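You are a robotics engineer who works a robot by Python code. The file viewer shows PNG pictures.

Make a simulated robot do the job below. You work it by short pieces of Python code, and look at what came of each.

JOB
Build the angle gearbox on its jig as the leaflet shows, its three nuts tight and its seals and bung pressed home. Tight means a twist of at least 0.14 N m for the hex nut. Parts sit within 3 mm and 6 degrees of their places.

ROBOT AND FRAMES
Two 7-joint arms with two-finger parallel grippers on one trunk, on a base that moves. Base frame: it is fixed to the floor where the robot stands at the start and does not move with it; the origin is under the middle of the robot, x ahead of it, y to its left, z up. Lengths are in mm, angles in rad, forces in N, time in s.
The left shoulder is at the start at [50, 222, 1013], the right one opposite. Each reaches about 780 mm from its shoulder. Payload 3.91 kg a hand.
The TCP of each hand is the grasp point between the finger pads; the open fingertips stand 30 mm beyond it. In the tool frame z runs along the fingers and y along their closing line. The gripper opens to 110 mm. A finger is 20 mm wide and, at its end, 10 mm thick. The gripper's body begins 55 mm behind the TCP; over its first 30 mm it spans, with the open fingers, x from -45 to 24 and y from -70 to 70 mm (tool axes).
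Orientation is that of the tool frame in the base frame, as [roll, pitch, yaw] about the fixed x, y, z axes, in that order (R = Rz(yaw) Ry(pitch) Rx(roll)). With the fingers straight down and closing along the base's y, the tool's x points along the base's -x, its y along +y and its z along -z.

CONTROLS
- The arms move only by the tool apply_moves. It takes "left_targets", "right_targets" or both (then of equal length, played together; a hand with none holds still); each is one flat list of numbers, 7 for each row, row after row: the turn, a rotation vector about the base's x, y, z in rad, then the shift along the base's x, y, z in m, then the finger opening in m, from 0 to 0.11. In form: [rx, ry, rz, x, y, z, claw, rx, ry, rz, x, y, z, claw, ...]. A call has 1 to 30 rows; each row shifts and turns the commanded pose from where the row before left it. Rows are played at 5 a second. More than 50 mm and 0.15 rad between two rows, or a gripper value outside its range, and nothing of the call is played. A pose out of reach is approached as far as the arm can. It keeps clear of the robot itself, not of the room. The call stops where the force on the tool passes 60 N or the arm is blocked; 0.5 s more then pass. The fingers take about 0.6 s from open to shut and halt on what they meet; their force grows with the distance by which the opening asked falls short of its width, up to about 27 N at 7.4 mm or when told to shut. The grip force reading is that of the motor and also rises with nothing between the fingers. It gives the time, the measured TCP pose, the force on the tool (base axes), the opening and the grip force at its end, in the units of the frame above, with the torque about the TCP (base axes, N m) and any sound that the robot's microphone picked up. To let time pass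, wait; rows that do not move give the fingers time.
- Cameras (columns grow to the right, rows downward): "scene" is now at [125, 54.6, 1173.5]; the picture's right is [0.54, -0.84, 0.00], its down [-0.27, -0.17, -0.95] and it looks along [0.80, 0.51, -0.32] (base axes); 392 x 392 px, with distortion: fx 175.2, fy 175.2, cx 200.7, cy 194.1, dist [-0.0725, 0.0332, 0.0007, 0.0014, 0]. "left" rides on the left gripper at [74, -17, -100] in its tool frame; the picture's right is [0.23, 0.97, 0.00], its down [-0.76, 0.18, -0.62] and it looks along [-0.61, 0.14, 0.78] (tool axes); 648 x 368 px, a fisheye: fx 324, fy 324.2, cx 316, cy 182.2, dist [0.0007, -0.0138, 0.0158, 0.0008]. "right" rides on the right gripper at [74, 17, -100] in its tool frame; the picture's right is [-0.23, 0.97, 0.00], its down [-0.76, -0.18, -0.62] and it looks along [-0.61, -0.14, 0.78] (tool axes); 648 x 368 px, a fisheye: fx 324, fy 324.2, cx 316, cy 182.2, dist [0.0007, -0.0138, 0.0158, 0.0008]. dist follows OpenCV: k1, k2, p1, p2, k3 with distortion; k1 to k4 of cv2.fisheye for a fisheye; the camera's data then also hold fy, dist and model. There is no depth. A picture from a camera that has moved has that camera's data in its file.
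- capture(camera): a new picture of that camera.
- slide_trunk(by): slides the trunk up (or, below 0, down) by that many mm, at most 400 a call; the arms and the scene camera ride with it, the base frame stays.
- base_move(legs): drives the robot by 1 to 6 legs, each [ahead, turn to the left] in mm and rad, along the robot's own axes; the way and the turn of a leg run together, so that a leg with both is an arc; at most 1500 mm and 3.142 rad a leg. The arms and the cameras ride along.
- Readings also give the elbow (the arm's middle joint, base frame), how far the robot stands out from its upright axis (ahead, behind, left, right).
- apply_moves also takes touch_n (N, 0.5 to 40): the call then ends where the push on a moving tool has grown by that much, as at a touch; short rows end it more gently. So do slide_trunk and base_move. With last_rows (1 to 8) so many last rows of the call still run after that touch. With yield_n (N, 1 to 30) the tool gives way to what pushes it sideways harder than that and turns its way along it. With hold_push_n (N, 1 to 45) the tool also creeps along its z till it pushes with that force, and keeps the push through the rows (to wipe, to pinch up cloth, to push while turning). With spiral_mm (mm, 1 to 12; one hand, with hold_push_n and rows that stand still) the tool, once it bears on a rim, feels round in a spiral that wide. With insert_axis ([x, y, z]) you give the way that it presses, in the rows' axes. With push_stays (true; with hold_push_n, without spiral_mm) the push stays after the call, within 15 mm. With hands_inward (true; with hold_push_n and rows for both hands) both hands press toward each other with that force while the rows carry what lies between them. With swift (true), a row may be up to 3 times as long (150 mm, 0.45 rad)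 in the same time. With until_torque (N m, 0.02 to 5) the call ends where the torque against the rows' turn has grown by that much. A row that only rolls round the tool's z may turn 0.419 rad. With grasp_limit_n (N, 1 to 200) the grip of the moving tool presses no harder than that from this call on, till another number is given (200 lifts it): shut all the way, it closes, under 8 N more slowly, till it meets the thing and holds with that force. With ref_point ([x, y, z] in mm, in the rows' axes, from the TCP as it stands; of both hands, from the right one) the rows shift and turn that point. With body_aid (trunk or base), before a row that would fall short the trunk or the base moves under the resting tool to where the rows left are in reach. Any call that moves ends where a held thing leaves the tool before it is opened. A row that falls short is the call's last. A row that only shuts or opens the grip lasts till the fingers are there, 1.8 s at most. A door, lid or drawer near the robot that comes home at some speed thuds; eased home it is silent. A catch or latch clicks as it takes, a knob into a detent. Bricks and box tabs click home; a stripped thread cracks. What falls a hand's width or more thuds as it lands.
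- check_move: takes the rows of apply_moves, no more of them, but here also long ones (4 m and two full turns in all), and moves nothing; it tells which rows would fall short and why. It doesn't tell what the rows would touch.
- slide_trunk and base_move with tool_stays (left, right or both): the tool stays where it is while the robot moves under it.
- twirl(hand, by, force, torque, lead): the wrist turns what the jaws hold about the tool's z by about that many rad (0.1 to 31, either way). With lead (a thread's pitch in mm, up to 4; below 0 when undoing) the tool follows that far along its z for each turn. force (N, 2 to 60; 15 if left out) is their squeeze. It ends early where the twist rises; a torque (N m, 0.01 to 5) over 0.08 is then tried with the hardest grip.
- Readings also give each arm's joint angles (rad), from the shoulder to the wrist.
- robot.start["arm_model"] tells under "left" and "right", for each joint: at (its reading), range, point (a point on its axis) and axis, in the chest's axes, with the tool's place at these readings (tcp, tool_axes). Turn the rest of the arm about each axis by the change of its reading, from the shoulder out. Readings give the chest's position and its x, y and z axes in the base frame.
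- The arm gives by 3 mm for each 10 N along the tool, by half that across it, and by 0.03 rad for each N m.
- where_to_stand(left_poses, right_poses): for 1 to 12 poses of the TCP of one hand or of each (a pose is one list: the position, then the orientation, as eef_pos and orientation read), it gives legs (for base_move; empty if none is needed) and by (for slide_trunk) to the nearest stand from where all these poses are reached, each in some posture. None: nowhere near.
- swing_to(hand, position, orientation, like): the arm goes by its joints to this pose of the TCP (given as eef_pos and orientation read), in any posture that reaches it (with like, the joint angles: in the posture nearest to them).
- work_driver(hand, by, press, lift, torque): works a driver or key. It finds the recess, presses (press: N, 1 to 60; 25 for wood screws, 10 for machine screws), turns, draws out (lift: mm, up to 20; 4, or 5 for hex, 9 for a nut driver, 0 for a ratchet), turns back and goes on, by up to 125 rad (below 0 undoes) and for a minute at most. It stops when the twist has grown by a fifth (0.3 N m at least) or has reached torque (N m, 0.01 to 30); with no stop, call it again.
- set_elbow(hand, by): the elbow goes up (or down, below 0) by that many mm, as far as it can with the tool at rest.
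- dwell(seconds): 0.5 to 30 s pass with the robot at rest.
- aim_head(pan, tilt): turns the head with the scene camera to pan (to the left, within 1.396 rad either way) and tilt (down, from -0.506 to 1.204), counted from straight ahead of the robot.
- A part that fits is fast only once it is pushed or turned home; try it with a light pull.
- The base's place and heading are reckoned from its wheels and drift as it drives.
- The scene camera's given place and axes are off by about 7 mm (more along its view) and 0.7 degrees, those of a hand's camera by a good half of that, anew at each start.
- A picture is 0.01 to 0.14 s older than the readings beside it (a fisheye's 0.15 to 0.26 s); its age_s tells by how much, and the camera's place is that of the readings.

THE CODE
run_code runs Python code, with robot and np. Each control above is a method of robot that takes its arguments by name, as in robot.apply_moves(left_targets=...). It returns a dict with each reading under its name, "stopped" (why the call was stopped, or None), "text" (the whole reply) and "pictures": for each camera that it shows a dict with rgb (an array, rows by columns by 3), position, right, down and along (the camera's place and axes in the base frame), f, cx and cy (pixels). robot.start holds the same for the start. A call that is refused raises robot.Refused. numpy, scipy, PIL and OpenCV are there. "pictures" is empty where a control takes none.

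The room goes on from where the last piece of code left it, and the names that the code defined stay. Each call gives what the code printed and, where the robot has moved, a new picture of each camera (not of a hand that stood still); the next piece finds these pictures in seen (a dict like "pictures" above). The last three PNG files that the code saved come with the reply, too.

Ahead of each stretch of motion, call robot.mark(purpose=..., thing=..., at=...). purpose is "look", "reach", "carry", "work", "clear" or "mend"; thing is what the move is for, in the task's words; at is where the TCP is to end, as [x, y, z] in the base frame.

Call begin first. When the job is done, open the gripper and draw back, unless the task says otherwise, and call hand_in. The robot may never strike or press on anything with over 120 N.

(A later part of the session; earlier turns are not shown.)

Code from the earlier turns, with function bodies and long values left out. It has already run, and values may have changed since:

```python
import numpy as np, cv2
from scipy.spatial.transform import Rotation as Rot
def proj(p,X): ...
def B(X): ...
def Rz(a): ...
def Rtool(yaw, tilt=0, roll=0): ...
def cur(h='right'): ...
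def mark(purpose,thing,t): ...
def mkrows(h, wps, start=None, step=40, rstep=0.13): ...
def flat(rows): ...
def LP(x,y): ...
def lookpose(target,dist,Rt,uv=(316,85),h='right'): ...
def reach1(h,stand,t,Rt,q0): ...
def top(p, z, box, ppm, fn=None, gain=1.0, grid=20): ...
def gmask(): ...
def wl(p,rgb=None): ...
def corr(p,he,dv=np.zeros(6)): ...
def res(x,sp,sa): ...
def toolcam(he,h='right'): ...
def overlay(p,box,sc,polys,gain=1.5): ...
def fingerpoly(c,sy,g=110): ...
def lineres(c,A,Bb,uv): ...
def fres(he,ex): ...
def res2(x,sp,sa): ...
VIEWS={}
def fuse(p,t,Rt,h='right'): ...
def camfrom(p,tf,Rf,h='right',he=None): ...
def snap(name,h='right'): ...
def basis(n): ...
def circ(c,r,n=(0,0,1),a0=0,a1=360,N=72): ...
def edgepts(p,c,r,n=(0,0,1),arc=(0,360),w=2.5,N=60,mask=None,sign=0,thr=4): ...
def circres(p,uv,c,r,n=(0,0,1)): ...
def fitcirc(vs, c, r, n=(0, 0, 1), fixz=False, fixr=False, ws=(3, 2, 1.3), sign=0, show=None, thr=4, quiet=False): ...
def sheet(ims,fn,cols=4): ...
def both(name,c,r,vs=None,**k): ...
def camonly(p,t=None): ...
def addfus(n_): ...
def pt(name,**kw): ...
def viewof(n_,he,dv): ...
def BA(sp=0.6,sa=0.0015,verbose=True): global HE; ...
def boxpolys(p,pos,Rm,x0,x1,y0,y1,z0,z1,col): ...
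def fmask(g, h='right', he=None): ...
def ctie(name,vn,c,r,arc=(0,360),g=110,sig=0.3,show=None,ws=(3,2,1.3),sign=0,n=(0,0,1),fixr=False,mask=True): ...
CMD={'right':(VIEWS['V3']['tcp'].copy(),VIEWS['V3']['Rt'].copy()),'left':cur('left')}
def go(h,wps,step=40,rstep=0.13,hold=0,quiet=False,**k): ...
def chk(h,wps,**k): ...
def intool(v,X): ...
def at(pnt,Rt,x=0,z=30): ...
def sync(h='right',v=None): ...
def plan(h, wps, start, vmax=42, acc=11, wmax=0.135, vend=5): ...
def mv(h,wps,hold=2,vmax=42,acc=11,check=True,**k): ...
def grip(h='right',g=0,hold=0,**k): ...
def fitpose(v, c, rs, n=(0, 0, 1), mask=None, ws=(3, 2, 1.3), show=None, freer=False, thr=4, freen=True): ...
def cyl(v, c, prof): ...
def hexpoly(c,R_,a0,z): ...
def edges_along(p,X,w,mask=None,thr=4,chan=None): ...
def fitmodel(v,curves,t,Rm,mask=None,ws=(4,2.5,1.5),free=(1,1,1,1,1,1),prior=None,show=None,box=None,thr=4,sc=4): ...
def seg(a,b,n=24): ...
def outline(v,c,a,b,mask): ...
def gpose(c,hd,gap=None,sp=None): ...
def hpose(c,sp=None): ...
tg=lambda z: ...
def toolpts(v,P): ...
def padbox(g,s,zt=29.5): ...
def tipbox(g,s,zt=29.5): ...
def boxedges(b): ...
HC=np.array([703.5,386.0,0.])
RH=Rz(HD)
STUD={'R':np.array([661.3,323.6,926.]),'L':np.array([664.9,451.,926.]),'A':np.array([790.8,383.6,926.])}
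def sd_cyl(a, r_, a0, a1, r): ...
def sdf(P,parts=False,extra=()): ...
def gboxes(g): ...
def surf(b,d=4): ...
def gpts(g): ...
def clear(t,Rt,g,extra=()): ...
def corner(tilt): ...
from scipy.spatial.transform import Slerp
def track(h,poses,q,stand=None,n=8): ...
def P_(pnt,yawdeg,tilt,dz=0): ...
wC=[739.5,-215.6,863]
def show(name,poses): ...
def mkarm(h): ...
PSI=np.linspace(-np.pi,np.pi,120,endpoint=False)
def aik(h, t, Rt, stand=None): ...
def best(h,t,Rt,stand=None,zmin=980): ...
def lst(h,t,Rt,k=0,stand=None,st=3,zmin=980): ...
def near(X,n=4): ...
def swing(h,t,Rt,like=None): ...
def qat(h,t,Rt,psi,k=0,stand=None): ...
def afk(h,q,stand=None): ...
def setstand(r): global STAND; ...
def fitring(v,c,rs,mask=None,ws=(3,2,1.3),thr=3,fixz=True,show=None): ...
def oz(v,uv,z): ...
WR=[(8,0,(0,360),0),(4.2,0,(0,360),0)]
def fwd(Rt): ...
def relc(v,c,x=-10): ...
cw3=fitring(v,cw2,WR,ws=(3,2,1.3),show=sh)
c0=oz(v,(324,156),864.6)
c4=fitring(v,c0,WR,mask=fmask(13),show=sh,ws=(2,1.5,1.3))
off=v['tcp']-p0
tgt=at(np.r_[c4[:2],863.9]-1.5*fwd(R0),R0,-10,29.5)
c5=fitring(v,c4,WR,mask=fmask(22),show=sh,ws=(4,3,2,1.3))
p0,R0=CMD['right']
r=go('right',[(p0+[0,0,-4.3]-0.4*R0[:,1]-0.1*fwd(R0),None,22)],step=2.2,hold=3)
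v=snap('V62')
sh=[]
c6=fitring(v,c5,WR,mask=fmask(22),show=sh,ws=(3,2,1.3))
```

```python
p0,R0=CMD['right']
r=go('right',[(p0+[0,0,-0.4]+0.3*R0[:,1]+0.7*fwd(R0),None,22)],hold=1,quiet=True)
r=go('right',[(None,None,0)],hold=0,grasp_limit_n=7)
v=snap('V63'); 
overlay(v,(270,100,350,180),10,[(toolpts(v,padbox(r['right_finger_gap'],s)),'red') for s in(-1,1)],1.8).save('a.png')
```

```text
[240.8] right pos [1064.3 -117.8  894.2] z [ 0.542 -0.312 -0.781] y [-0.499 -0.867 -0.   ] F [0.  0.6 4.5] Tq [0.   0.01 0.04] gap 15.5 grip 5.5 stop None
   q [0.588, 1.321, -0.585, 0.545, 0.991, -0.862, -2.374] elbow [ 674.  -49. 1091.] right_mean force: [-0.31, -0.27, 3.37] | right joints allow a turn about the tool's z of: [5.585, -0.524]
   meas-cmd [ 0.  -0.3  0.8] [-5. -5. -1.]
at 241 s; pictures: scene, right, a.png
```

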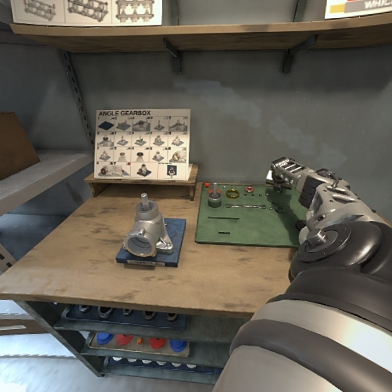

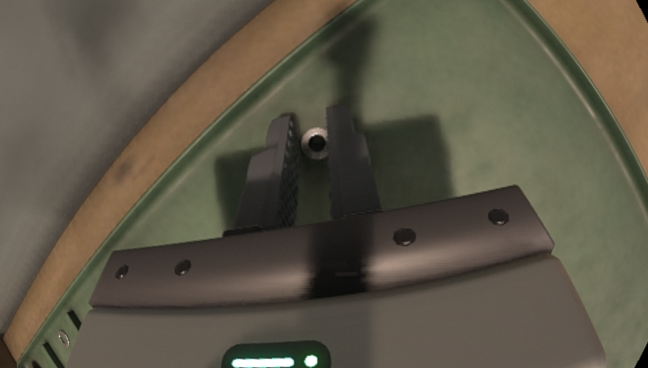

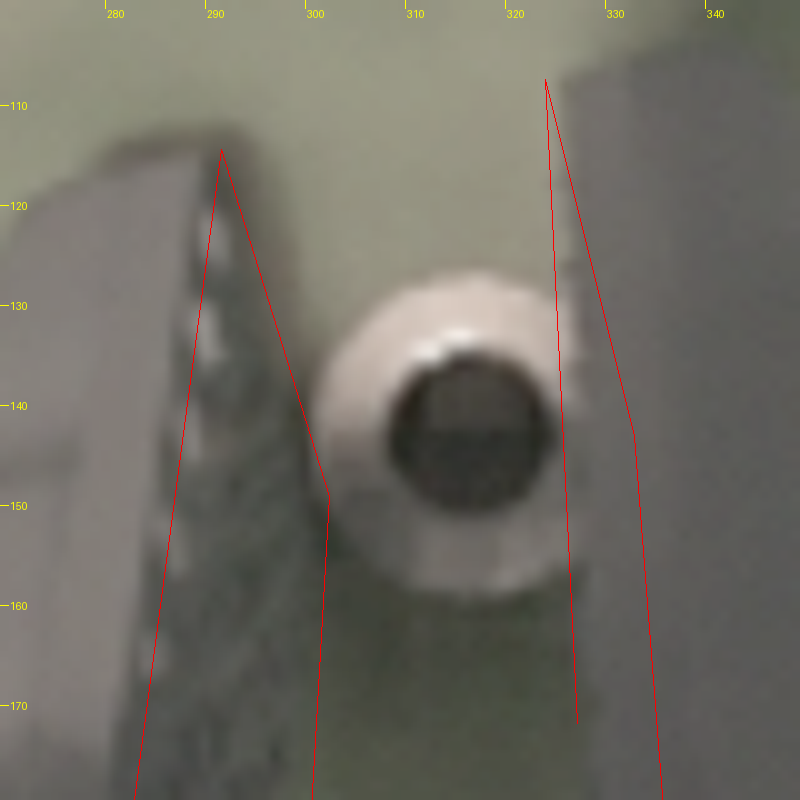

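```python
v=VIEWS['V63']; cr=v['tcp']+v['Rt']@[-10,0,29.5]
c7=fitring(v,np.r_[c6[:2],cr[2]+1.0],WR,mask=fmask(16),ws=(3,2,1.3)); d=relc(v,c7); win=intool(v,c7); print(win)
def pathclear(h,wps,g=16,extra=()):
    poses=[CMD[h]]; 
    for w in wps: poses.append((poses[-1][0] if w[0] is None else np.array(w[0],float),poses[-1][1] if w[1] is None else w[1]))
    out=[]
    for (p0,R0),(p1,R1) in zip(poses[:-1],poses[1:]):
        sl=Slerp([0,1],Rot.from_matrix([R0,R1])); m=min((clear(p0+(p1-p0)*s,sl(s).as_matrix(),g,extra) for s in np.linspace(0,1,12)[1:]),key=lambda x:x[0]); out.append((round(float(m[0]),1),m[1],str(m[2])))
    print('clear',out)
def Pin(pnt,R,tin): return np.array(pnt,float)-R@tin
p0,R0=CMD['right']; Rp=v['Rt']
RL=Rz(np.radians(-33))@R0
w=[(p0+[-8,4,35],None,0),(Pin([900,60,1030],Rz(-0.2)@R0,win),Rz(-0.2)@R0,0),(Pin([690,290,1085],Rz(-0.45)@R0,win),Rz(-0.45)@R0,0),(Pin([635,440,1050],RL,win),RL,0),(Pin([655,462,975],RL,win),RL,0),(Pin(STUD['L']+[0,0,12],RL,win),RL,0)]
w2=w+[(Pin(STUD['L']+[0,0,-5],RL,win),RL,0)]
pathclear('right',w2); print(chk('right',w2))
```

```text
ring [1074.75 -123.45  865.76] dr [-0.15  0.03] [19, 34] res 0.14
corner [1073.39 -122.73  864.76] fwd 1.54 lat -0.06 dz 1.00
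[-8.173 -0.059 29.679]
clear [(7.2, 'bench', 'f1'), (50.8, 'bench', 'f1'), (74.5, 'shaft', 'bump'), (22.2, 'shaft', 'f2'), (22.3, 'port', 'f1'), (2.1, 'port', 'f1'), (2.2, 'port', 'f1')]
True
at 241 s; pictures: scene
```

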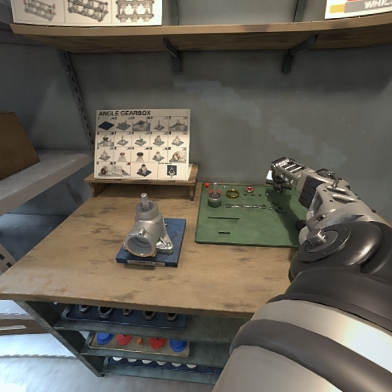

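```python
for yaw in(125,115,105,95,85,75):
    Rt=Rtool(np.radians(yaw),-0.67); print(yaw,[ '%d:%.1f%s'%(dz,*clear(Pin(STUD['L']+[0,0,dz],Rt,win),Rt,16)[:2]) for dz in(30,20,12,6,2,-4)], 'open', '%.1f%s'%clear(Pin(STUD['L']+[0,0,-4],Rt,win),Rt,21)[:2], best('right',Pin(STUD['L'],Rt,win),Rt).split('\n')[1:2])
```

```text
125 ['30:3.4port', '20:1.2port', '12:1.1port', '6:2.0port', '2:3.0port', '-4:5.2port'] open 3.8port ['      br0 n=13 psi 0.6..1.3 m=0.27 q=[1.85, 0.11, -2.3, 1.14, 1.87, -1.71, -0.44] E=[606.0, 294.0, 1221.0]']
115 ['30:4.7port', '20:2.6port', '12:2.5port', '6:3.3port', '2:4.3port', '-4:6.5port'] open 5.4port ['      br0 n=12 psi 0.6..1.2 m=0.23 q=[1.81, 0.09, -2.3, 1.0, 1.95, -1.78, -0.38] E=[602.0, 300.0, 1210.0]']
105 ['30:6.7port', '20:4.6port', '12:4.5port', '6:5.3port', '2:6.3port', '-4:8.3port'] open 6.2lug ['      br0 n=10 psi 0.6..1.1 m=0.19 q=[1.78, 0.06, -2.35, 0.87, 2.06, -1.81, -0.32] E=[596.0, 307.0, 1202.0]']
95 ['30:9.1port', '20:7.2port', '12:7.1port', '6:7.9port', '2:8.8port', '-4:8.1lug'] open 6.8lug ['      br0 n=8 psi 0.6..1.0 m=0.15 q=[1.75, 0.03, -2.4, 0.74, 2.18, -1.86, -0.26] E=[591.0, 313.0, 1192.0]']
85 ['30:9.9port', '20:8.0port', '12:7.9port', '6:8.7port', '2:9.6port', '-4:9.3rib'] open 9.4rib ['      br0 n=5 psi 0.6..0.8 m=0.10 q=[1.72, 0.01, -2.46, 0.61, 2.3, -1.91, -0.19] E=[588.0, 317.0, 1181.0]']
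75 ['30:7.3port', '20:5.3port', '12:5.2port', '6:6.0port', '2:7.0port', '-4:7.9rib'] open 7.0rib ['      br0 n=8 psi -1.0..0.6 m=0.09 q=[1.67, -0.3, 2.44, 0.49, -2.65, -1.91, -0.44] E=[530.0, 350.0, 1166.0]']
at 241 s; pictures: none, as the robot has not moved
```

```python
p0,R0=CMD['right']; off=v['tcp']-p0
RL=Rz(np.radians(-52))@R0
Ra,Rb=Rz(-0.25)@R0,Rz(-0.6)@R0
w=[(p0+[-8,4,35],None,0),(Pin([900,60,1030],Ra,win),Ra,0),(Pin([690,290,1088],Rb,win),Rb,0),(Pin([640,440,1055],RL,win),RL,0),(Pin([660,470,975],RL,win),RL,0),(Pin(STUD['L']+[0,3,20],RL,win),RL,0,10),(Pin(STUD['L']+[0,0,8],RL,win),RL,0,6)]
w2=w+[(Pin(STUD['L']+[0,0,-5],RL,win),RL,0)]
pathclear('right',w2); ok=chk('right',[x[:3] for x in w2]); print(ok)
if ok:
    mark('carry','washer',w2[-1][0])
    r=mv('right',w,hold=3,check=False)
    v=snap('V64')
    overlay(v,(270,100,360,190),10,cyl(v,STUD['L'],[(3.7,913,926)]),1.3).save('a.png')
```

```text
clear [(7.2, 'bench', 'f1'), (50.8, 'bench', 'f1'), (74.0, 'shaft', 'bump'), (20.9, 'shaft', 'f2'), (33.0, 'port', 'f1'), (9.3, 'port', 'f1'), (6.6, 'port', 'f1'), (6.8, 'port', 'f1')]
True
[250.7] right pos [661.2 460.7 960.8] z [ 0.082 -0.613 -0.786] y [-0.991 -0.136  0.002] F [0.2 0.9 0.7] Tq [ 0.01  0.02 -0.02] gap 15.5 grip 5.5 stop None
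   q [1.754, 0.073, -2.293, 0.798, 2.068, -1.88, -0.25] elbow [ 598.  304. 1195.] right_mean force: [0.01, 0.13, -0.09] | right joints allow a turn about the tool's z of: [3.316, -2.793]
   meas-cmd [-1.9 -2.1 -1.6] [ 0.  4. -6.]
at 251 s; pictures: scene, right, a.png
```

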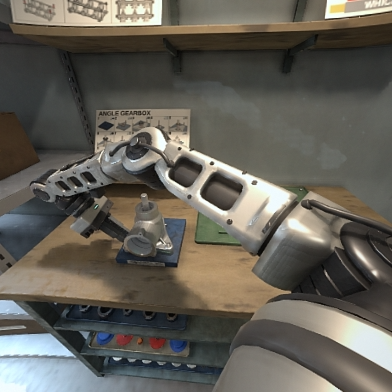

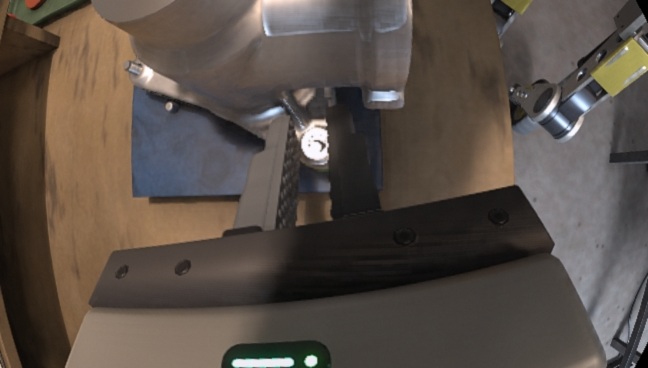

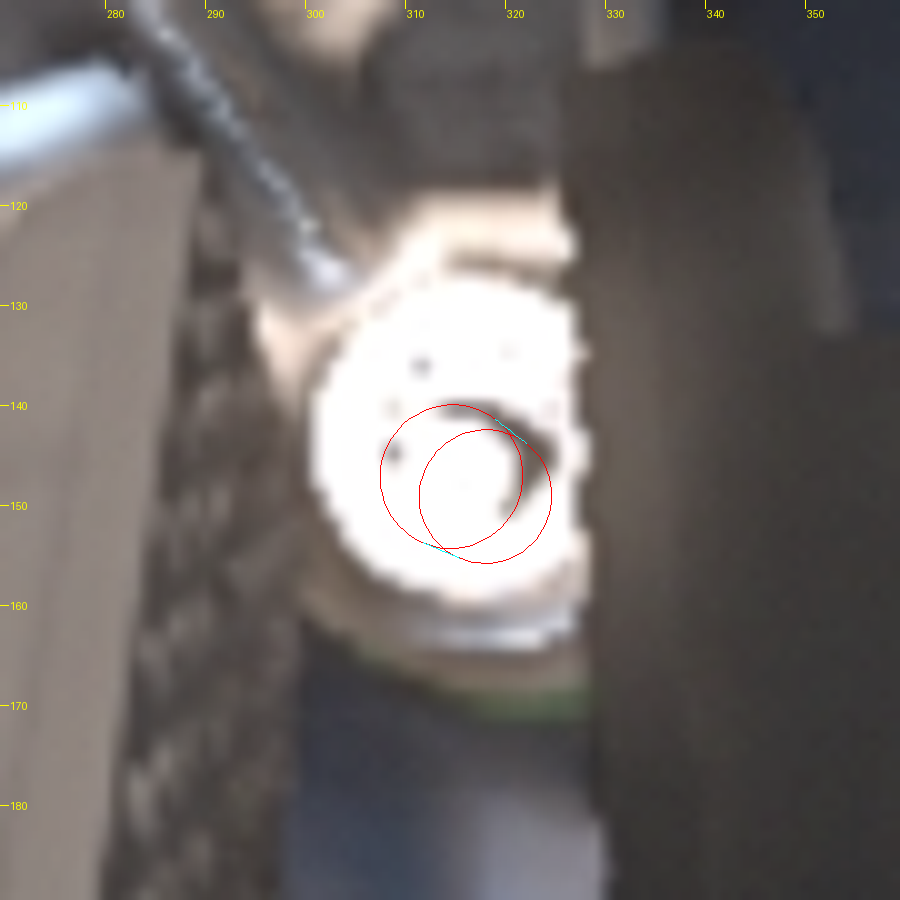

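```python
v=VIEWS['V64']; wn=v['tcp']+v['Rt']@win; d=STUD['L']-wn; print(wn,d)
p0,R0=CMD['right']
r=go('right',[(p0+[d[0],d[1],d[2]+4.0],None,0)],step=2.5,hold=2)
v=snap('V65'); wn=v['tcp']+v['Rt']@win; d=STUD['L']-wn; print(wn,d)
im=overlay(v,(290,120,340,170),14,cyl(v,STUD['L'],[(3.7,926,926)])+[(proj(v,B(circ(wn,rr))),'blue') for rr in(4.2,8)],0.5); im.save('a.png')
```

```text
[662.91  449.566 932.3  ] [ 1.99   1.434 -6.3  ]
[251.6] right pos [663.7 462.  959.5] z [ 0.081 -0.613 -0.786] y [-0.991 -0.134  0.002] F [-0.2 -0.6  0. ] Tq [ 0.01 -0.03 -0.04] gap 15.5 grip 5.1 stop None
   q [1.742, 0.065, -2.295, 0.768, 2.063, -1.885, -0.267] elbow [ 596.  306. 1191.] right_mean force: [-0.29, 0.13, -0.02] | right joints allow a turn about the tool's z of: [3.316, -2.793]
   meas-cmd [-1.4 -2.3 -0.6] [ 0.  4. -8.]
[665.398 451.046 930.582] [-0.498 -0.046 -4.582]
at 252 s; pictures: scene, a.png
```

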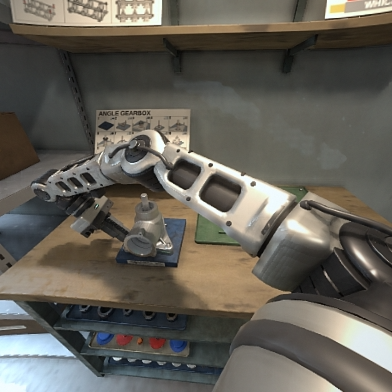

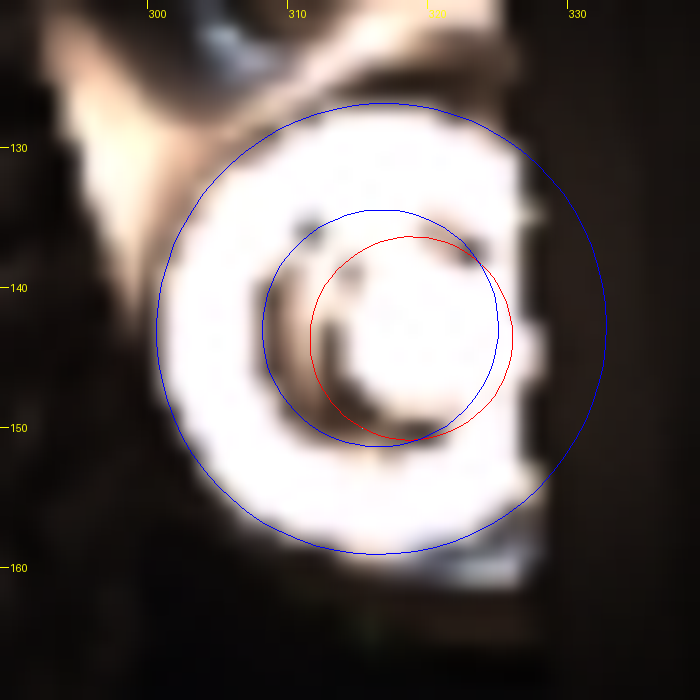

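```python
p0,R0=CMD['right']; s_=np.array([-0.9,-0.05,0])
r=go('right',[(p0+s_+[0,0,-1],None,0),(p0+s_+[0,0,-10],None,0)],step=1.8,touch_n=1.6,hold=1)
v=snap('V66'); wn=v['tcp']+v['Rt']@win; d=STUD['L']-wn; print(wn,d)
im=overlay(v,(290,120,340,170),14,cyl(v,STUD['L'],[(3.7,926,926)])+[(proj(v,B(circ(wn,rr))),'blue') for rr in(4.2,8)],0.6); im.save('a.png')
```

```text
[253.2] right pos [663.5 463.5 950.2] z [ 0.081 -0.613 -0.786] y [-0.991 -0.137  0.004] F [-1.   1.2 -2.8] Tq [ 0.03  0.02 -0.03] gap 7.2 grip 6.7 stop stopped in row 6 (right hand): the held thing left the tool; the commanded pose is now the measured one
   q [1.724, 0.063, -2.292, 0.764, 2.056, -1.873, -0.264] elbow [ 595.  311. 1185.] right joints allow a turn about the tool's z of: [3.316, -2.793] | stopped in row 6 (right hand): the held thing left the tool; the commanded pose is now the measured one
   meas-cmd [0. 0. 0.] [0. 0. 0.]
[664.671 451.762 921.802] [ 0.229 -0.762  4.198]
at 253 s; pictures: scene, right, a.png
```

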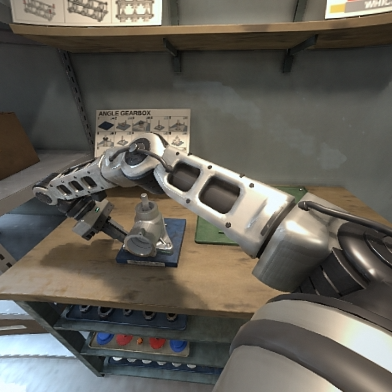

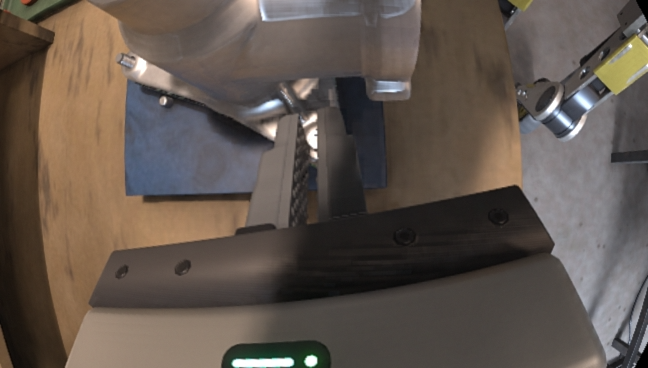

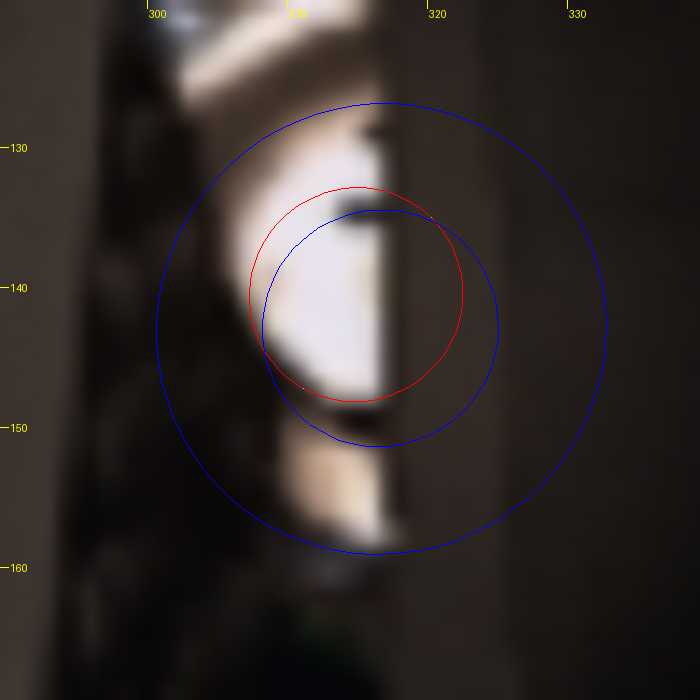

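```python
p0,R0=CMD['right']
mark('clear','washer',p0+[0,25,50])
r=mv('right',[(None,None,14),(p0+[0,6,12],None,18),(p0+[-3,22,45],None,24)],hold=1,grasp_limit_n=200,vmax=25,acc=8)
v=snap('V67'); c=proj(v,B([STUD['L']]))[0].astype(int)
overlay(v,(c[0]-45,c[1]-45,c[0]+45,c[1]+45),9,[(proj(v,B(circ(np.r_[STUD['L'][:2],914],8))),'red')],0.9).save('a.png')
for tilt in(0.1,0.2,0.3,0.45,0.6):
  for yaw in(75,85,95,105):
    Rt=Rtool(np.radians(yaw),tilt); tin=np.array([8,0,29.]); print(tilt,yaw,[ '%d:%.1f%s'%(dz,*clear(Pin(STUD['R']+[0,0,dz],Rt,tin),Rt,16)[:2]) for dz in(20,8,2,-4)], 'open', '%.1f%s'%clear(Pin(STUD['R']+[0,0,-4],Rt,tin),Rt,21)[:2])
```

```text
[254.4] right pos [662.5 484.4 997.1] z [ 0.078 -0.61  -0.789] y [-0.991 -0.133  0.004] F [0.4 0.  0.5] Tq [0.02 0.   0.  ] gap 24.4 grip 0.0 stop None
   q [1.735, -0.031, -2.26, 0.546, 2.033, -2.007, -0.37] elbow [ 570.  323. 1189.] right joints allow a turn about the tool's z of: [3.316, -2.618]
   meas-cmd [ 2.  -1.1  1.9] [ 5.  1. -4.]
0.1 75 ['20:1.1port', '8:2.1port', '2:-1.0neck', '-4:-4.9neck'] open -4.9neck
0.1 85 ['20:3.7port', '8:4.2neck', '2:-1.0neck', '-4:-7.0neck'] open -7.0neck
0.1 95 ['20:2.9port', '8:4.1port', '2:-1.0neck', '-4:-4.8neck'] open -4.8neck
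0.1 105 ['20:0.5port', '8:1.0port', '2:-3.1neck', '-4:-5.7neck'] open -5.7neck
0.2 75 ['20:1.1port', '8:3.2port', '2:4.1port', '-4:3.9rib'] open 3.5port
0.2 85 ['20:3.8port', '8:5.6lug', '2:3.2neck', '-4:1.0neck'] open 1.0neck
0.2 95 ['20:2.9port', '8:5.0port', '2:3.2neck', '-4:0.2rib'] open 0.6rib
0.2 105 ['20:0.5port', '8:2.6port', '2:3.0neck', '-4:0.2rib'] open -1.1rib
0.3 75 ['20:1.4port', '8:3.6port', '2:5.3port', '-4:5.3rib'] open 4.8lug
0.3 85 ['20:4.0port', '8:6.1port', '2:5.2lug', '-4:3.7rib'] open 3.8rib
0.3 95 ['20:3.2port', '8:5.3port', '2:6.2rib', '-4:1.7rib'] open 2.1rib
0.3 105 ['20:0.8port', '8:3.0port', '2:4.7port', '-4:1.6rib'] open 0.4rib
0.45 75 ['20:2.2port', '8:3.7port', '2:5.6port', '-4:7.3lug'] open 4.8lug
0.45 85 ['20:4.9port', '8:6.3port', '2:6.1lug', '-4:6.1rib'] open 5.2lug
0.45 95 ['20:4.1port', '8:5.5port', '2:7.3port', '-4:4.1rib'] open 4.0rib
0.45 105 ['20:1.6port', '8:3.1port', '2:5.0port', '-4:3.9rib'] open 2.6rib
0.6 75 ['20:3.6port', '8:4.4port', '2:6.0port', '-4:7.3lug'] open 4.9lug
0.6 85 ['20:6.3port', '8:7.1port', '2:7.8lug', '-4:7.0lug'] open 6.0lug
0.6 95 ['20:5.5port', '8:6.3port', '2:7.8port', '-4:6.7rib'] open 6.4rib
0.6 105 ['20:2.9port', '8:3.7port', '2:5.3port', '-4:6.1rib'] open 4.9rib
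at 254 s; pictures: scene, right, a.png
```

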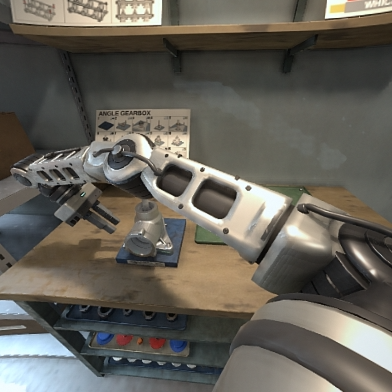

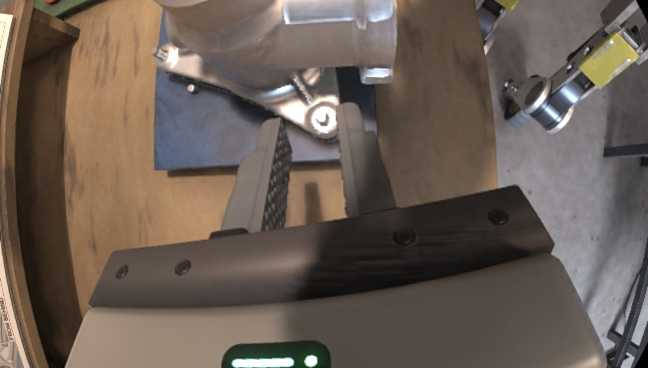

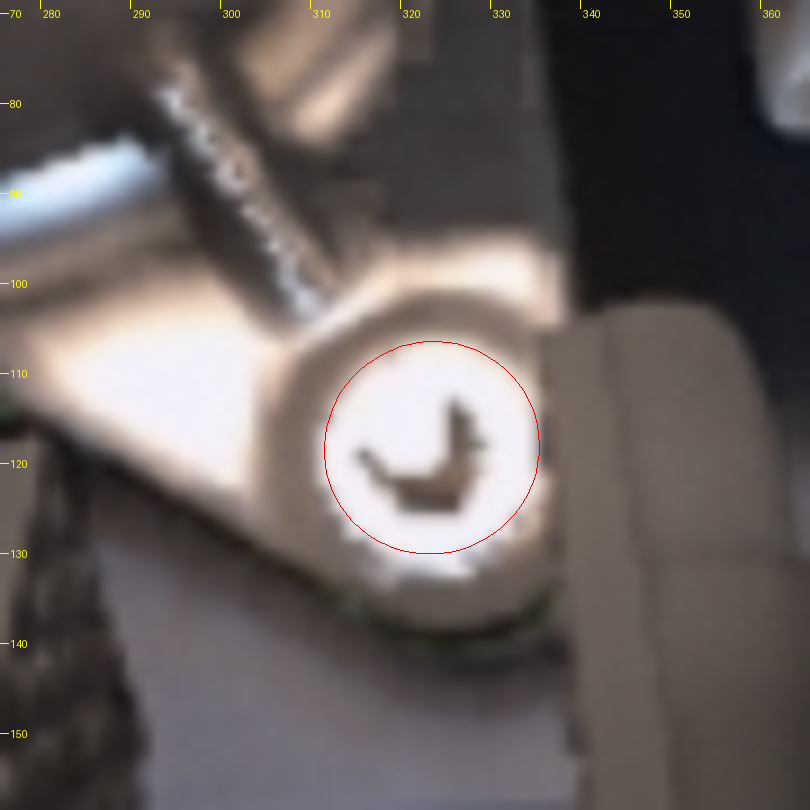

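```python
def sdf(P,parts=False,extra=()):
    Q=(P-HC)@RH; x,y,z=Q.T; r=np.hypot(x,y); D={}
    D['body']=sd_cyl(z,r,898,986,39.5); D['cone']=sd_cyl(z,r,898,990,35); D['neck']=sd_cyl(z,r,898,1018,30.8); D['shaft']=sd_cyl(z,r,898,1056.5,8.5)
    D['port']=sd_cyl(x,np.hypot(y,z-952.8),-83.5,0,41)
    D['lug']=np.min([sd_cyl(x,np.hypot(y-40*np.sin(a),z-952.8-40*np.cos(a)),-83.5,-61,6.5) for a in(0,2.094,-2.094)],0)
    D['boss']=sd_cyl(x,np.hypot(y,z-952.8),0,47,18)
    ds=[]
    for s_ in STUD.values():
        d=(s_-HC)@RH; L=np.hypot(*d[:2]); e=d[:2]/L; a=x*e[0]+y*e[1]; b=-x*e[1]+y*e[0]
        sl=(RIB[1]-RIB[0])/(L-13-39); dz=(z-(RIB[0]+(L-13-a)*sl))/np.hypot(1,sl)
        q=np.stack([np.abs(b)-2.5,dz,a-(L-13),30-a]); ds.append(np.where((q>0).any(0),np.linalg.norm(np.maximum(q,0),axis=0),q.max(0)))
    D['rib']=np.min(ds,0); D['bench']=z-860
    for k,f in extra: D[k]=f(x,y,z)
    return D if parts else np.min(list(D.values()),0)
RIB=(911,935)
def qnow(h='right'): return np.array(r[h+'_joint angles'])
def swingpath(h,qa,qb,g=24,n=9,extra=()):
    o=[afk(h,qa+(qb-qa)*s) for s in np.linspace(0,1,n)]; print('  tips',[(t+R_[:,2]*30).round(0).astype(int).tolist() for t,R_,E,W in o])
    c=[clear(*afk(h,qa+(qb-qa)*s)[:2],g,extra) for s in np.linspace(0,1,40)]; print('  min clear',min(c,key=lambda x:x[0]))
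setstand(r)
PC=P_(wC,-5,0.4,30); lst('right',*PC,st=4)
p0,R0=CMD['right']; Ru=Rtool(np.radians(80),-0.25)
w=[(at([655,455,1060],Ru,0,30),Ru,24),(*P_([680,330,1095],55,0),24),(*P_([740,50,1040],20,0.2),24),(*P_(wC,-5,0.4,80),24),(*PC,24),(*P_(wC,-5,0.4,-2),24)]
pathclear('right',w,24); print(chk('right',w))
```

```text
-2.09 m=0.13 [0.87, 0.73, 1.87, 1.86, -0.71, -1.88, -1.46] [677.0, 67.0, 1015.0]
  -1.88 m=0.25 [1.09, 0.78, 1.85, 1.86, -0.86, -1.76, -1.59] [695.0, 75.0, 1057.0]
  -1.68 m=0.39 [1.32, 0.82, 1.81, 1.86, -1.0, -1.62, -1.69] [707.0, 76.0, 1102.0]
  -1.47 m=0.53 [1.56, 0.86, 1.76, 1.86, -1.12, -1.47, -1.78] [711.0, 71.0, 1149.0]
  -1.26 m=0.65 [1.81, 0.88, 1.69, 1.86, -1.23, -1.32, -1.84] [708.0, 60.0, 1194.0]
  -1.05 m=0.65 [2.08, 0.9, 1.62, 1.86, -1.33, -1.15, -1.89] [698.0, 43.0, 1236.0]
  -0.84 m=0.62 [2.34, 0.9, 1.54, 1.86, -1.43, -0.99, -1.93] [681.0, 21.0, 1273.0]
  -0.63 m=0.36 [2.61, 0.89, 1.46, 1.86, -1.55, -0.82, -1.95] [658.0, -6.0, 1304.0]
  -0.42 m=0.11 [2.86, 0.86, 1.39, 1.86, -1.67, -0.65, -1.94] [630.0, -35.0, 1327.0]
  2.09 m=0.13 [-1.02, 0.42, 1.54, 1.86, 1.1, -1.5, 0.08] [388.0, -189.0, 1015.0]
clear [(34.7, 'port', 'f1'), (21.1, 'shaft', 'f2'), (66.6, 'shaft', 'f1'), (83.0, 'bench', 'f1'), (33.0, 'bench', 'f1'), (1.0, 'bench', 'f1')]
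27 rows: right hand would fall short: row 24, 25, 26, 27 (row 24: joint 2, 6 at its end (1 is at the shoulder); short by 36.0 mm and 0.052 rad; another posture of the arm reaches the last pose; with body_aid the robot looks for a place from which the rows are in reach)
False
at 254 s; pictures: scene
```

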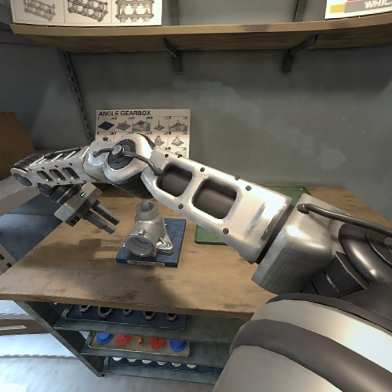

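```python
def cm(h,wps):
    rows,g=mkrows(h,wps,start=CMD[h])
    if len(rows)>30: rows,g=mkrows(h,wps,start=CMD[h],step=150,rstep=0.5)
    t=robot.check_move(**{h+'_targets':flat(rows[:30])})['text']; return 'ok' if 'every row' in t else (len(rows),t[:150])
lst('right',*P_(wC,-5,0.4),k=2,st=2)
for yaw,tilt in[(-5,0.4),(-5,0.55),(-25,0.4),(-25,0.55),(15,0.45),(-5,0.25)]:
    w=[(at([655,455,1060],Ru,0,30),Ru,24),(*P_([680,330,1095],55,0),24),(*P_([740,50,1020],20,0.3),24),(*P_(wC,yaw,tilt,60),24),(*P_(wC,yaw,tilt,-2),24)]
    print(yaw,tilt,cm('right',w))
```

```text
-0.94 m=0.15 [-1.0, 2.19, -1.46, 1.84, -1.31, -1.04, -1.96] [695.0, 24.0, 1236.0]
  -0.84 m=0.29 [-0.86, 2.18, -1.51, 1.84, -1.36, -0.96, -1.98] [687.0, 12.0, 1254.0]
  -0.73 m=0.39 [-0.72, 2.18, -1.57, 1.84, -1.41, -0.88, -2.0] [677.0, -2.0, 1270.0]
  -0.63 m=0.39 [-0.57, 2.18, -1.62, 1.84, -1.46, -0.79, -2.02] [666.0, -16.0, 1284.0]
  -0.52 m=0.38 [-0.43, 2.19, -1.67, 1.84, -1.51, -0.71, -2.03] [653.0, -31.0, 1296.0]
  -0.42 m=0.37 [-0.29, 2.2, -1.72, 1.84, -1.57, -0.62, -2.03] [639.0, -47.0, 1307.0]
  -0.31 m=0.36 [-0.15, 2.21, -1.76, 1.84, -1.64, -0.54, -2.03] [624.0, -62.0, 1315.0]
  -0.21 m=0.34 [-0.02, 2.23, -1.8, 1.84, -1.72, -0.46, -2.01] [609.0, -78.0, 1320.0]
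  -0.10 m=0.32 [0.11, 2.25, -1.84, 1.84, -1.82, -0.37, -1.97] [592.0, -94.0, 1324.0]
  0.00 m=0.29 [0.23, 2.27, -1.87, 1.84, -1.95, -0.29, -1.89] [575.0, -109.0, 1325.0]
  0.10 m=0.27 [0.35, 2.3, -1.9, 1.84, -2.17, -0.22, -1.73] [558.0, -124.0, 1324.0]
  0.21 m=0.24 [0.47, 2.32, -1.92, 1.84, -2.55, -0.16, -1.41] [540.0, -139.0, 1320.0]
  0.42 m=0.18 [0.68, 2.38, -1.94, 1.84, 2.51, -0.16, -0.29] [505.0, -166.0, 1307.0]
  0.52 m=0.16 [0.79, 2.41, -1.95, 1.84, 2.15, -0.22, 0.01] [488.0, -178.0, 1296.0]
  0.63 m=0.13 [0.89, 2.44, -1.95, 1.84, 1.94, -0.3, 0.16] [472.0, -188.0, 1284.0]
  0.73 m=0.10 [0.99, 2.47, -1.94, 1.84, 1.81, -0.38, 0.24] [456.0, -198.0, 1270.0]
  0.84 m=0.07 [1.08, 2.5, -1.94, 1.84, 1.71, -0.46, 0.27] [442.0, -206.0, 1254.0]
  0.94 m=0.04 [1.18, 2.53, -1.93, 1.84, 1.63, -0.55, 0.29] [428.0, -213.0, 1236.0]
-5 0.4 (26, 'right hand would fall short: row 22, 23, 24, 25, 26 (row 22: joint 2, 6 at its end (1 is at the shoulder); short by 24.0 mm and 0.035 rad; another pos')
-5 0.55 (26, 'right hand would fall short: row 21, 22, 23, 24, 25, 26 (row 21: joint 2 at its end (1 is at the shoulder); short by 32.0 mm and 0.052 rad; another po')
-25 0.4 (26, 'right hand would fall short: row 22, 23, 24, 25, 26 (row 22: joint 2, 6 at its end (1 is at the shoulder); short by 21.0 mm and 0.052 rad; another pos')
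-25 0.55 (26, 'right hand would fall short: row 21, 22, 23, 24, 25, 26 (row 21: joint 2 at its end (1 is at the shoulder); short by 20.0 mm and 0.052 rad; another po')
15 0.45 (26, 'right hand would fall short: row 21, 22, 23, 24, 25, 26 (row 21: joint 2, 6 at its end (1 is at the shoulder); short by 5.0 mm and 0.0 rad; another po')
-5 0.25 (26, 'right hand would fall short: row 25, 26 (row 25: joint 2, 6 at its end (1 is at the shoulder); short by 17.0 mm and 0.0 rad; another posture of the ar')
at 254 s; pictures: scene
```

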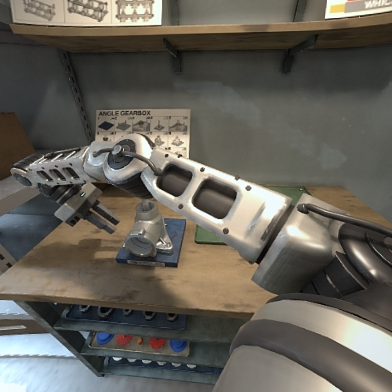

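```python
for yaw,tilt in[(28,0.35),(28,0.42),(20,0.3),(33,0.4)]:
    w=[(at([655,455,1060],Ru,0,30),Ru,24),(*P_([680,330,1095],60,0),24),(*P_([740,50,1020],35,0.25),24),(*P_(wC,yaw,tilt,60),24),(*P_(wC,yaw,tilt,-4),24)]
    w3=w+[(*P_(wC,yaw,tilt,60),24),(*P_([700,100,980],60,tilt),24),(*P_([658,300,960],85,tilt),24),(*P_(STUD['R'],85,tilt,-4),24)]
    print(yaw,tilt,cm('right',w),cm('right',w3))
```

```text
28 0.35 (26, 'right hand would fall short: row 25, 26 (row 25: joint 2, 6 at its end (1 is at the shoulder); short by 22.0 mm and 0.0 rad; another posture of the ar') (15, 'right hand would fall short: row 8, 9, 10, 11 (row 8: joint 2, 6 at its end (1 is at the shoulder); short by 55.0 mm and 0.0 rad; another posture of t')
28 0.42 (26, 'right hand would fall short: row 22, 23, 24, 25, 26 (row 22: joint 2, 6 at its end (1 is at the shoulder); short by 6.0 mm and 0.0 rad; another postur') (15, 'right hand would fall short: row 7, 8, 9, 10, 11, 12 (row 7: joint 2, 6 at its end (1 is at the shoulder); short by 69.0 mm and 0.052 rad; another pos')
20 0.3 (26, 'right hand would fall short: row 25, 26 (row 25: joint 2, 6 at its end (1 is at the shoulder); short by 20.0 mm and 0.0 rad; another posture of the ar') (15, 'right hand would fall short: row 8, 9, 10 (row 8: joint 2, 6 at its end (1 is at the shoulder); short by 53.0 mm and 0.0 rad; another posture of the a')
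33 0.4 (26, 'right hand would fall short: row 25, 26 (row 25: joint 2, 6 at its end (1 is at the shoulder); short by 29.0 mm and 0.0 rad; another posture of the ar') (15, 'right hand would fall short: row 8, 9, 10, 11, 12, 13, 14, 15 (row 8: joint 2, 6 at its end (1 is at the shoulder); short by 63.0 mm and 0.0 rad; anot')
at 254 s; pictures: scene
```

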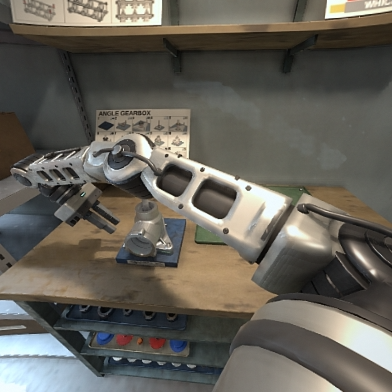

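```python
Ru=Rtool(np.radians(80),-0.3); U=(at([650,450,1075],Ru,0,30),Ru)
print(cm('right',[(*U,24)]))
qa,m=qat('right',*U,0.95); print(qa.round(2),m)
for yaw,tilt in[(-5,0.35),(10,0.35)]:
    PC=P_(wC,yaw,tilt,55)
    for psi in(0.5,0.75):
        qb,m=qat('right',*PC,psi,k=2); print(yaw,psi,qb.round(2),round(m,2),qat('right',*P_(wC,yaw,tilt,0),psi,k=2)[0].round(2)); swingpath('right',qa,qb)
```

```text
ok
[ 2.13  0.3  -2.19  1.08  2.27 -1.79  0.1 ] 0.22193112251629876
-5 0.5 [ 0.67  2.51 -1.8   1.84  2.39 -0.39 -0.17] 0.05 [ 0.77  2.39 -1.92  1.81  2.2  -0.29 -0.02]
  tips [[650, 450, 1075], [682, 416, 986], [703, 364, 907], [718, 295, 842], [731, 208, 796], [741, 104, 774], [747, -10, 785], [750, -122, 833], [749, -216, 921]]
  min clear (np.float64(-97.82914184332469), 'bench', np.str_('f2'))
-5 0.75 [ 0.86  2.55 -1.78  1.84  2.06 -0.53  0.06] 0.02 [ 0.98  2.45 -1.92  1.81  1.88 -0.44  0.19]
  tips [[650, 450, 1075], [693, 413, 996], [724, 358, 922], [746, 287, 860], [761, 198, 814], [768, 96, 792], [768, -15, 800], [762, -123, 843], [749, -216, 921]]
  min clear (np.float64(-77.71876749123669), 'bench', np.str_('f2'))
10 0.5 [ 0.69  2.5  -1.83  1.78  2.65 -0.46 -0.69] 0.06 [ 0.8   2.39 -1.95  1.75  2.57 -0.35 -0.65]
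  tips [[650, 450, 1075], [678, 416, 990], [696, 367, 915], [712, 302, 854], [726, 219, 810], [739, 118, 788], [748, 4, 795], [752, -112, 838], [749, -214, 921]]
  min clear (np.float64(-86.18619590480034), 'bench', np.str_('f2'))
10 0.75 [ 0.88  2.54 -1.8   1.78  2.29 -0.56 -0.42] 0.02 [ 1.    2.45 -1.94  1.75  2.17 -0.47 -0.36]
  tips [[650, 450, 1075], [689, 414, 999], [719, 361, 928], [740, 293, 869], [756, 208, 825], [766, 108, 803], [768, -3, 808], [762, -114, 846], [749, -214, 921]]
  min clear (np.float64(-69.45425900097257), 'bench', np.str_('f2'))
at 254 s; pictures: scene
```

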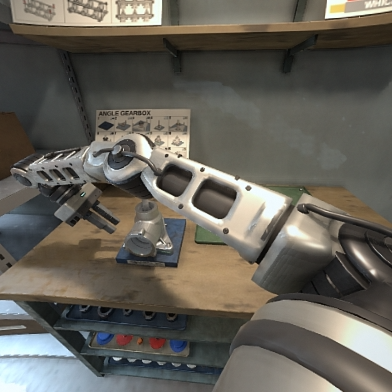

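```python
for um,vm,zm in[(740,50,1080),(740,50,1120),(740,-20,1100),(740,-100,1080),(800,0,1100),(690,0,1080)]:
  for yaw,tilt in[(0,0.35)]:
    w=[(at([655,455,1060],Ru,0,30),Ru,24),(*P_([680,330,1100],60,0),24),(*P_([um,vm,zm],25,0.15),24),(*P_(wC,yaw,tilt,80),24),(*P_(wC,yaw,tilt,-4),24)]
    print(um,vm,zm,yaw,tilt,cm('right',w))
```

```text
740 50 1080 0 0.35 (27, 'right hand would fall short: row 13, 14, 15, 16, 17, 18, 19, 20, 21, 22, 23, 24 (row 13: joint 6 at its end (1 is at the shoulder); short by 11.0 mm a')
740 50 1120 0 0.35 (28, 'right hand would fall short: row 13, 14, 15, 16, 17, 18, 19, 20, 21, 22, 23, 24, 25 (row 13: joint 1, 6 at its end (1 is at the shoulder); short by 13')
740 -20 1100 0 0.35 (27, 'right hand would fall short: row 13, 14, 15, 16, 17, 18, 19, 20, 21, 22, 23, 24 (row 13: joint 6 at its end (1 is at the shoulder); short by 33.0 mm a')
740 -100 1080 0 0.35 (27, 'right hand would fall short: row 13, 14, 15, 16, 17, 18, 19, 20, 21, 22, 23, 24 (row 13: joint 6 at its end (1 is at the shoulder); short by 34.0 mm a')
800 0 1100 0 0.35 (27, 'right hand would fall short: row 13, 14, 15, 16, 17, 18, 19, 20, 21, 22, 23, 24 (row 13: joint 1, 6 at its end (1 is at the shoulder); short by 14.0 m')
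690 0 1080 0 0.35 (27, 'right hand would fall short: row 13, 14, 15, 16, 17, 18, 19, 20, 21, 22, 23, 24 (row 13: joint 6 at its end (1 is at the shoulder); short by 23.0 mm a')
at 254 s; pictures: scene
```

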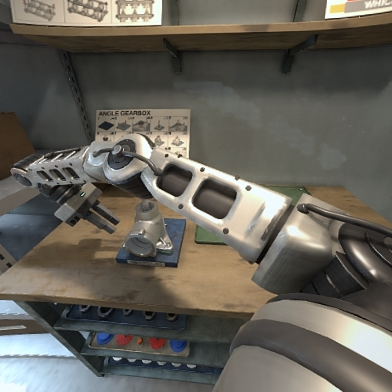

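```python
w=[(at([655,455,1060],Ru,0,30),Ru,24),(*P_([680,330,1092],60,0),24),(*P_([725,130,1040],35,0.25),24)]
pathclear('right',w,24)
mark('reach','washer',P_(wC,0,0.35)[0])
r=mv('right',w,hold=0); setstand(r); qa=qnow()
def psinow(h='right'):
    q,mg,E=aik(h,*cur(h)); k,i=np.unravel_index(np.abs(q-qnow(h)).sum(-1).argmin(),mg.shape); return k,round(PSI[i],2)
print(psinow())
PC=P_(wC,0,0.35,70)
print(cm('right',[(*PC,24),(*P_(wC,0,0.35,-3),24)]))
for k,psi in[(2,0.55),(2,0.8),(2,-0.3),(0,-1.2),(3,0.3),(3,0.0)]:
    qb,m=qat('right',*PC,psi,k=k); print(k,psi,qb.round(2),round(m,2)); swingpath('right',qa,qb)
```

```text
clear [(34.8, 'port', 'f1'), (19.8, 'shaft', 'f2'), (62.1, 'shaft', 'f1')]
[258.0] right pos [ 726.9  129.8 1073.1] z [ 0.205  0.144 -0.968] y [-0.569  0.823  0.002] F [-0.1  0.9 -1.3] Tq [-0.06 -0.03 -0.01] gap 24.4 grip 0.0 stop None
   q [2.423, 1.843, -1.847, 2.222, 1.564, -1.944, 0.688] elbow [ 622. -130. 1102.] right joints allow a turn about the tool's z of: [2.269, -3.665]
   meas-cmd [-0.1 -1.6  2. ] [ 3. -2. -6.]
(np.int64(2), np.float64(2.04))
(12, 'right hand would fall short: row 9, 10, 11, 12 (row 9: joint 2, 6 at its end (1 is at the shoulder); short by 24.0 mm and 0.035 rad; another posture o')
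2 0.55 [ 0.7   2.56 -1.77  1.82  2.45 -0.48 -0.32] 0.0
  tips [[733, 134, 1044], [715, 137, 990], [698, 128, 948], [689, 108, 916], [689, 74, 891], [699, 23, 875], [714, -46, 872], [731, -129, 890], [749, -216, 936]]
  min clear (np.float64(1.081404323881543), 'bench', np.str_('f2'))
2 0.8 [ 0.89  2.59 -1.74  1.82  2.14 -0.61 -0.11] -0.03
  tips [[733, 134, 1044], [724, 133, 995], [716, 121, 954], [712, 97, 921], [714, 59, 895], [720, 7, 879], [729, -59, 876], [739, -136, 894], [749, -216, 936]]
  min clear (np.float64(7.0436277059592385), 'bench', np.str_('f2'))
2 -0.3 [-0.16  2.4  -1.81  1.82 -2.07 -0.65 -1.69] 0.16
  tips [[733, 134, 1044], [810, 73, 986], [864, -19, 963], [897, -98, 983], [914, -129, 1019], [914, -118, 1029], [886, -104, 995], [824, -134, 945], [749, -216, 936]]
  min clear (np.float64(59.85787712232354), 'bench', np.str_('f2'))
0 -1.2 [ 1.99  0.86  1.49  1.82 -1.43 -1.35 -1.84] 0.66
  tips [[733, 134, 1044], [817, 122, 1215], [808, 59, 1403], [733, -62, 1527], [655, -214, 1536], [628, -343, 1434], [662, -394, 1263], [719, -343, 1082], [749, -216, 936]]
  min clear (np.float64(73.00000000000011), 'bench', np.str_('f1'))
3 0.3 [ 0.45  2.52 -1.8   1.82 -0.12  0.39  2.36] 0.05
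  tips [[733, 134, 1044], [784, 128, 992], [831, 91, 947], [865, 33, 916], [882, -30, 903], [879, -86, 903], [856, -130, 908], [812, -170, 916], [749, -216, 936]]
  min clear (np.float64(30.442405433467798), 'bench', np.str_('f2'))
3 0.0 [ 0.16  2.46 -1.81  1.82  0.62  0.46  1.77] 0.11
  tips [[733, 134, 1044], [763, 135, 980], [790, 106, 919], [809, 50, 871], [817, -21, 844], [814, -92, 842], [801, -152, 861], [780, -193, 894], [749, -216, 936]]
  min clear (np.float64(-26.788242031817617), 'bench', np.str_('f2'))
at 258 s; pictures: scene, right
```

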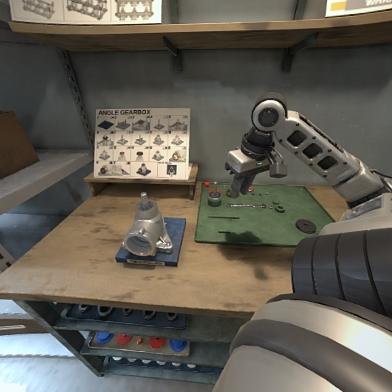

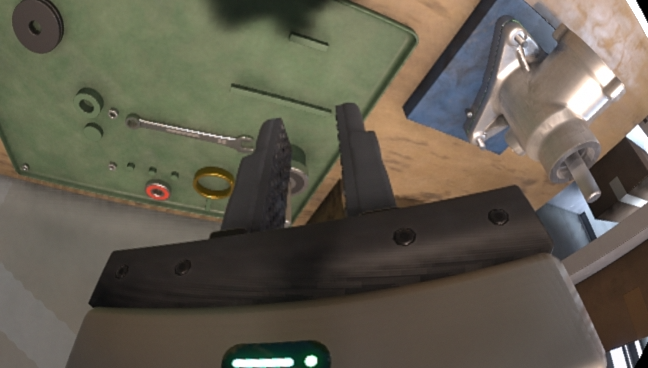

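```python
for yaw,tilt in[(0,-0.58),(-10,-0.58),(10,-0.58),(0,-0.5)]:
    w=[(*P_([740,-120,975],yaw+5,-0.3),24),(*P_(wC,yaw,tilt,35),24),(*P_(wC,yaw,tilt,-3),24)]
    w3=w+[(*P_(wC,yaw,tilt,60),24),(*P_([780,100,980],-25,tilt),24),(*P_([800,370,960],-45,tilt),24),(*P_(STUD['A'],-45,tilt,-4),24)]
    print(yaw,tilt,cm('right',w),cm('right',w3))
tin=np.array([-8.3,0,29.6])
for yaw in(-20,-30,-40,-50,-60):
    Rt=Rtool(np.radians(yaw),-0.58); print(yaw,[ '%d:%.1f%s'%(dz,*clear(Pin(STUD['A']+[0,0,dz],Rt,tin),Rt,16)[:2]) for dz in(30,20,8,2,-4)], best('right',Pin(STUD['A'],Rt,tin),Rt).split('\n')[1:2])
```

```text
0 -0.58 ok ok
-10 -0.58 ok ok
10 -0.58 ok ok
0 -0.5 ok ok
-20 ['30:20.1boss', '20:20.1boss', '8:20.1boss', '2:19.9rib', '-4:15.0rib'] ['      br0 n=44 psi -1.4..2.3 m=0.43 q=[1.68, 0.77, -2.01, 0.8, 2.43, -1.58, 1.19] E=[705.0, 135.0, 1166.0]']
-30 ['30:18.3boss', '20:18.3boss', '8:18.3boss', '2:18.3boss', '-4:13.7rib'] ['      br0 n=48 psi -1.4..2.4 m=0.52 q=[1.63, 0.89, -1.83, 0.95, 2.31, -1.49, 1.42] E=[711.0, 104.0, 1156.0]']
-40 ['30:17.2boss', '20:17.2boss', '8:17.2boss', '2:16.9rib', '-4:12.0rib'] ['      br0 n=53 psi -1.5..2.6 m=0.61 q=[1.56, 0.98, -1.69, 1.09, 2.21, -1.39, 1.64] E=[712.0, 76.0, 1146.0]']
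-50 ['30:16.7boss', '20:16.7boss', '8:16.7boss', '2:15.7rib', '-4:10.8rib'] ['      br0 n=55 psi -1.6..2.7 m=0.72 q=[1.51, 1.06, -1.6, 1.22, 2.13, -1.29, 1.85] E=[711.0, 53.0, 1139.0]']
-60 ['30:17.0boss', '20:17.0boss', '8:17.0boss', '2:14.3rib', '-4:9.5rib'] ['      br0 n=54 psi -1.6..2.7 m=0.81 q=[1.44, 1.12, -1.49, 1.34, 2.03, -1.2, 2.07] E=[708.0, 33.0, 1131.0]']
at 258 s; pictures: scene
```

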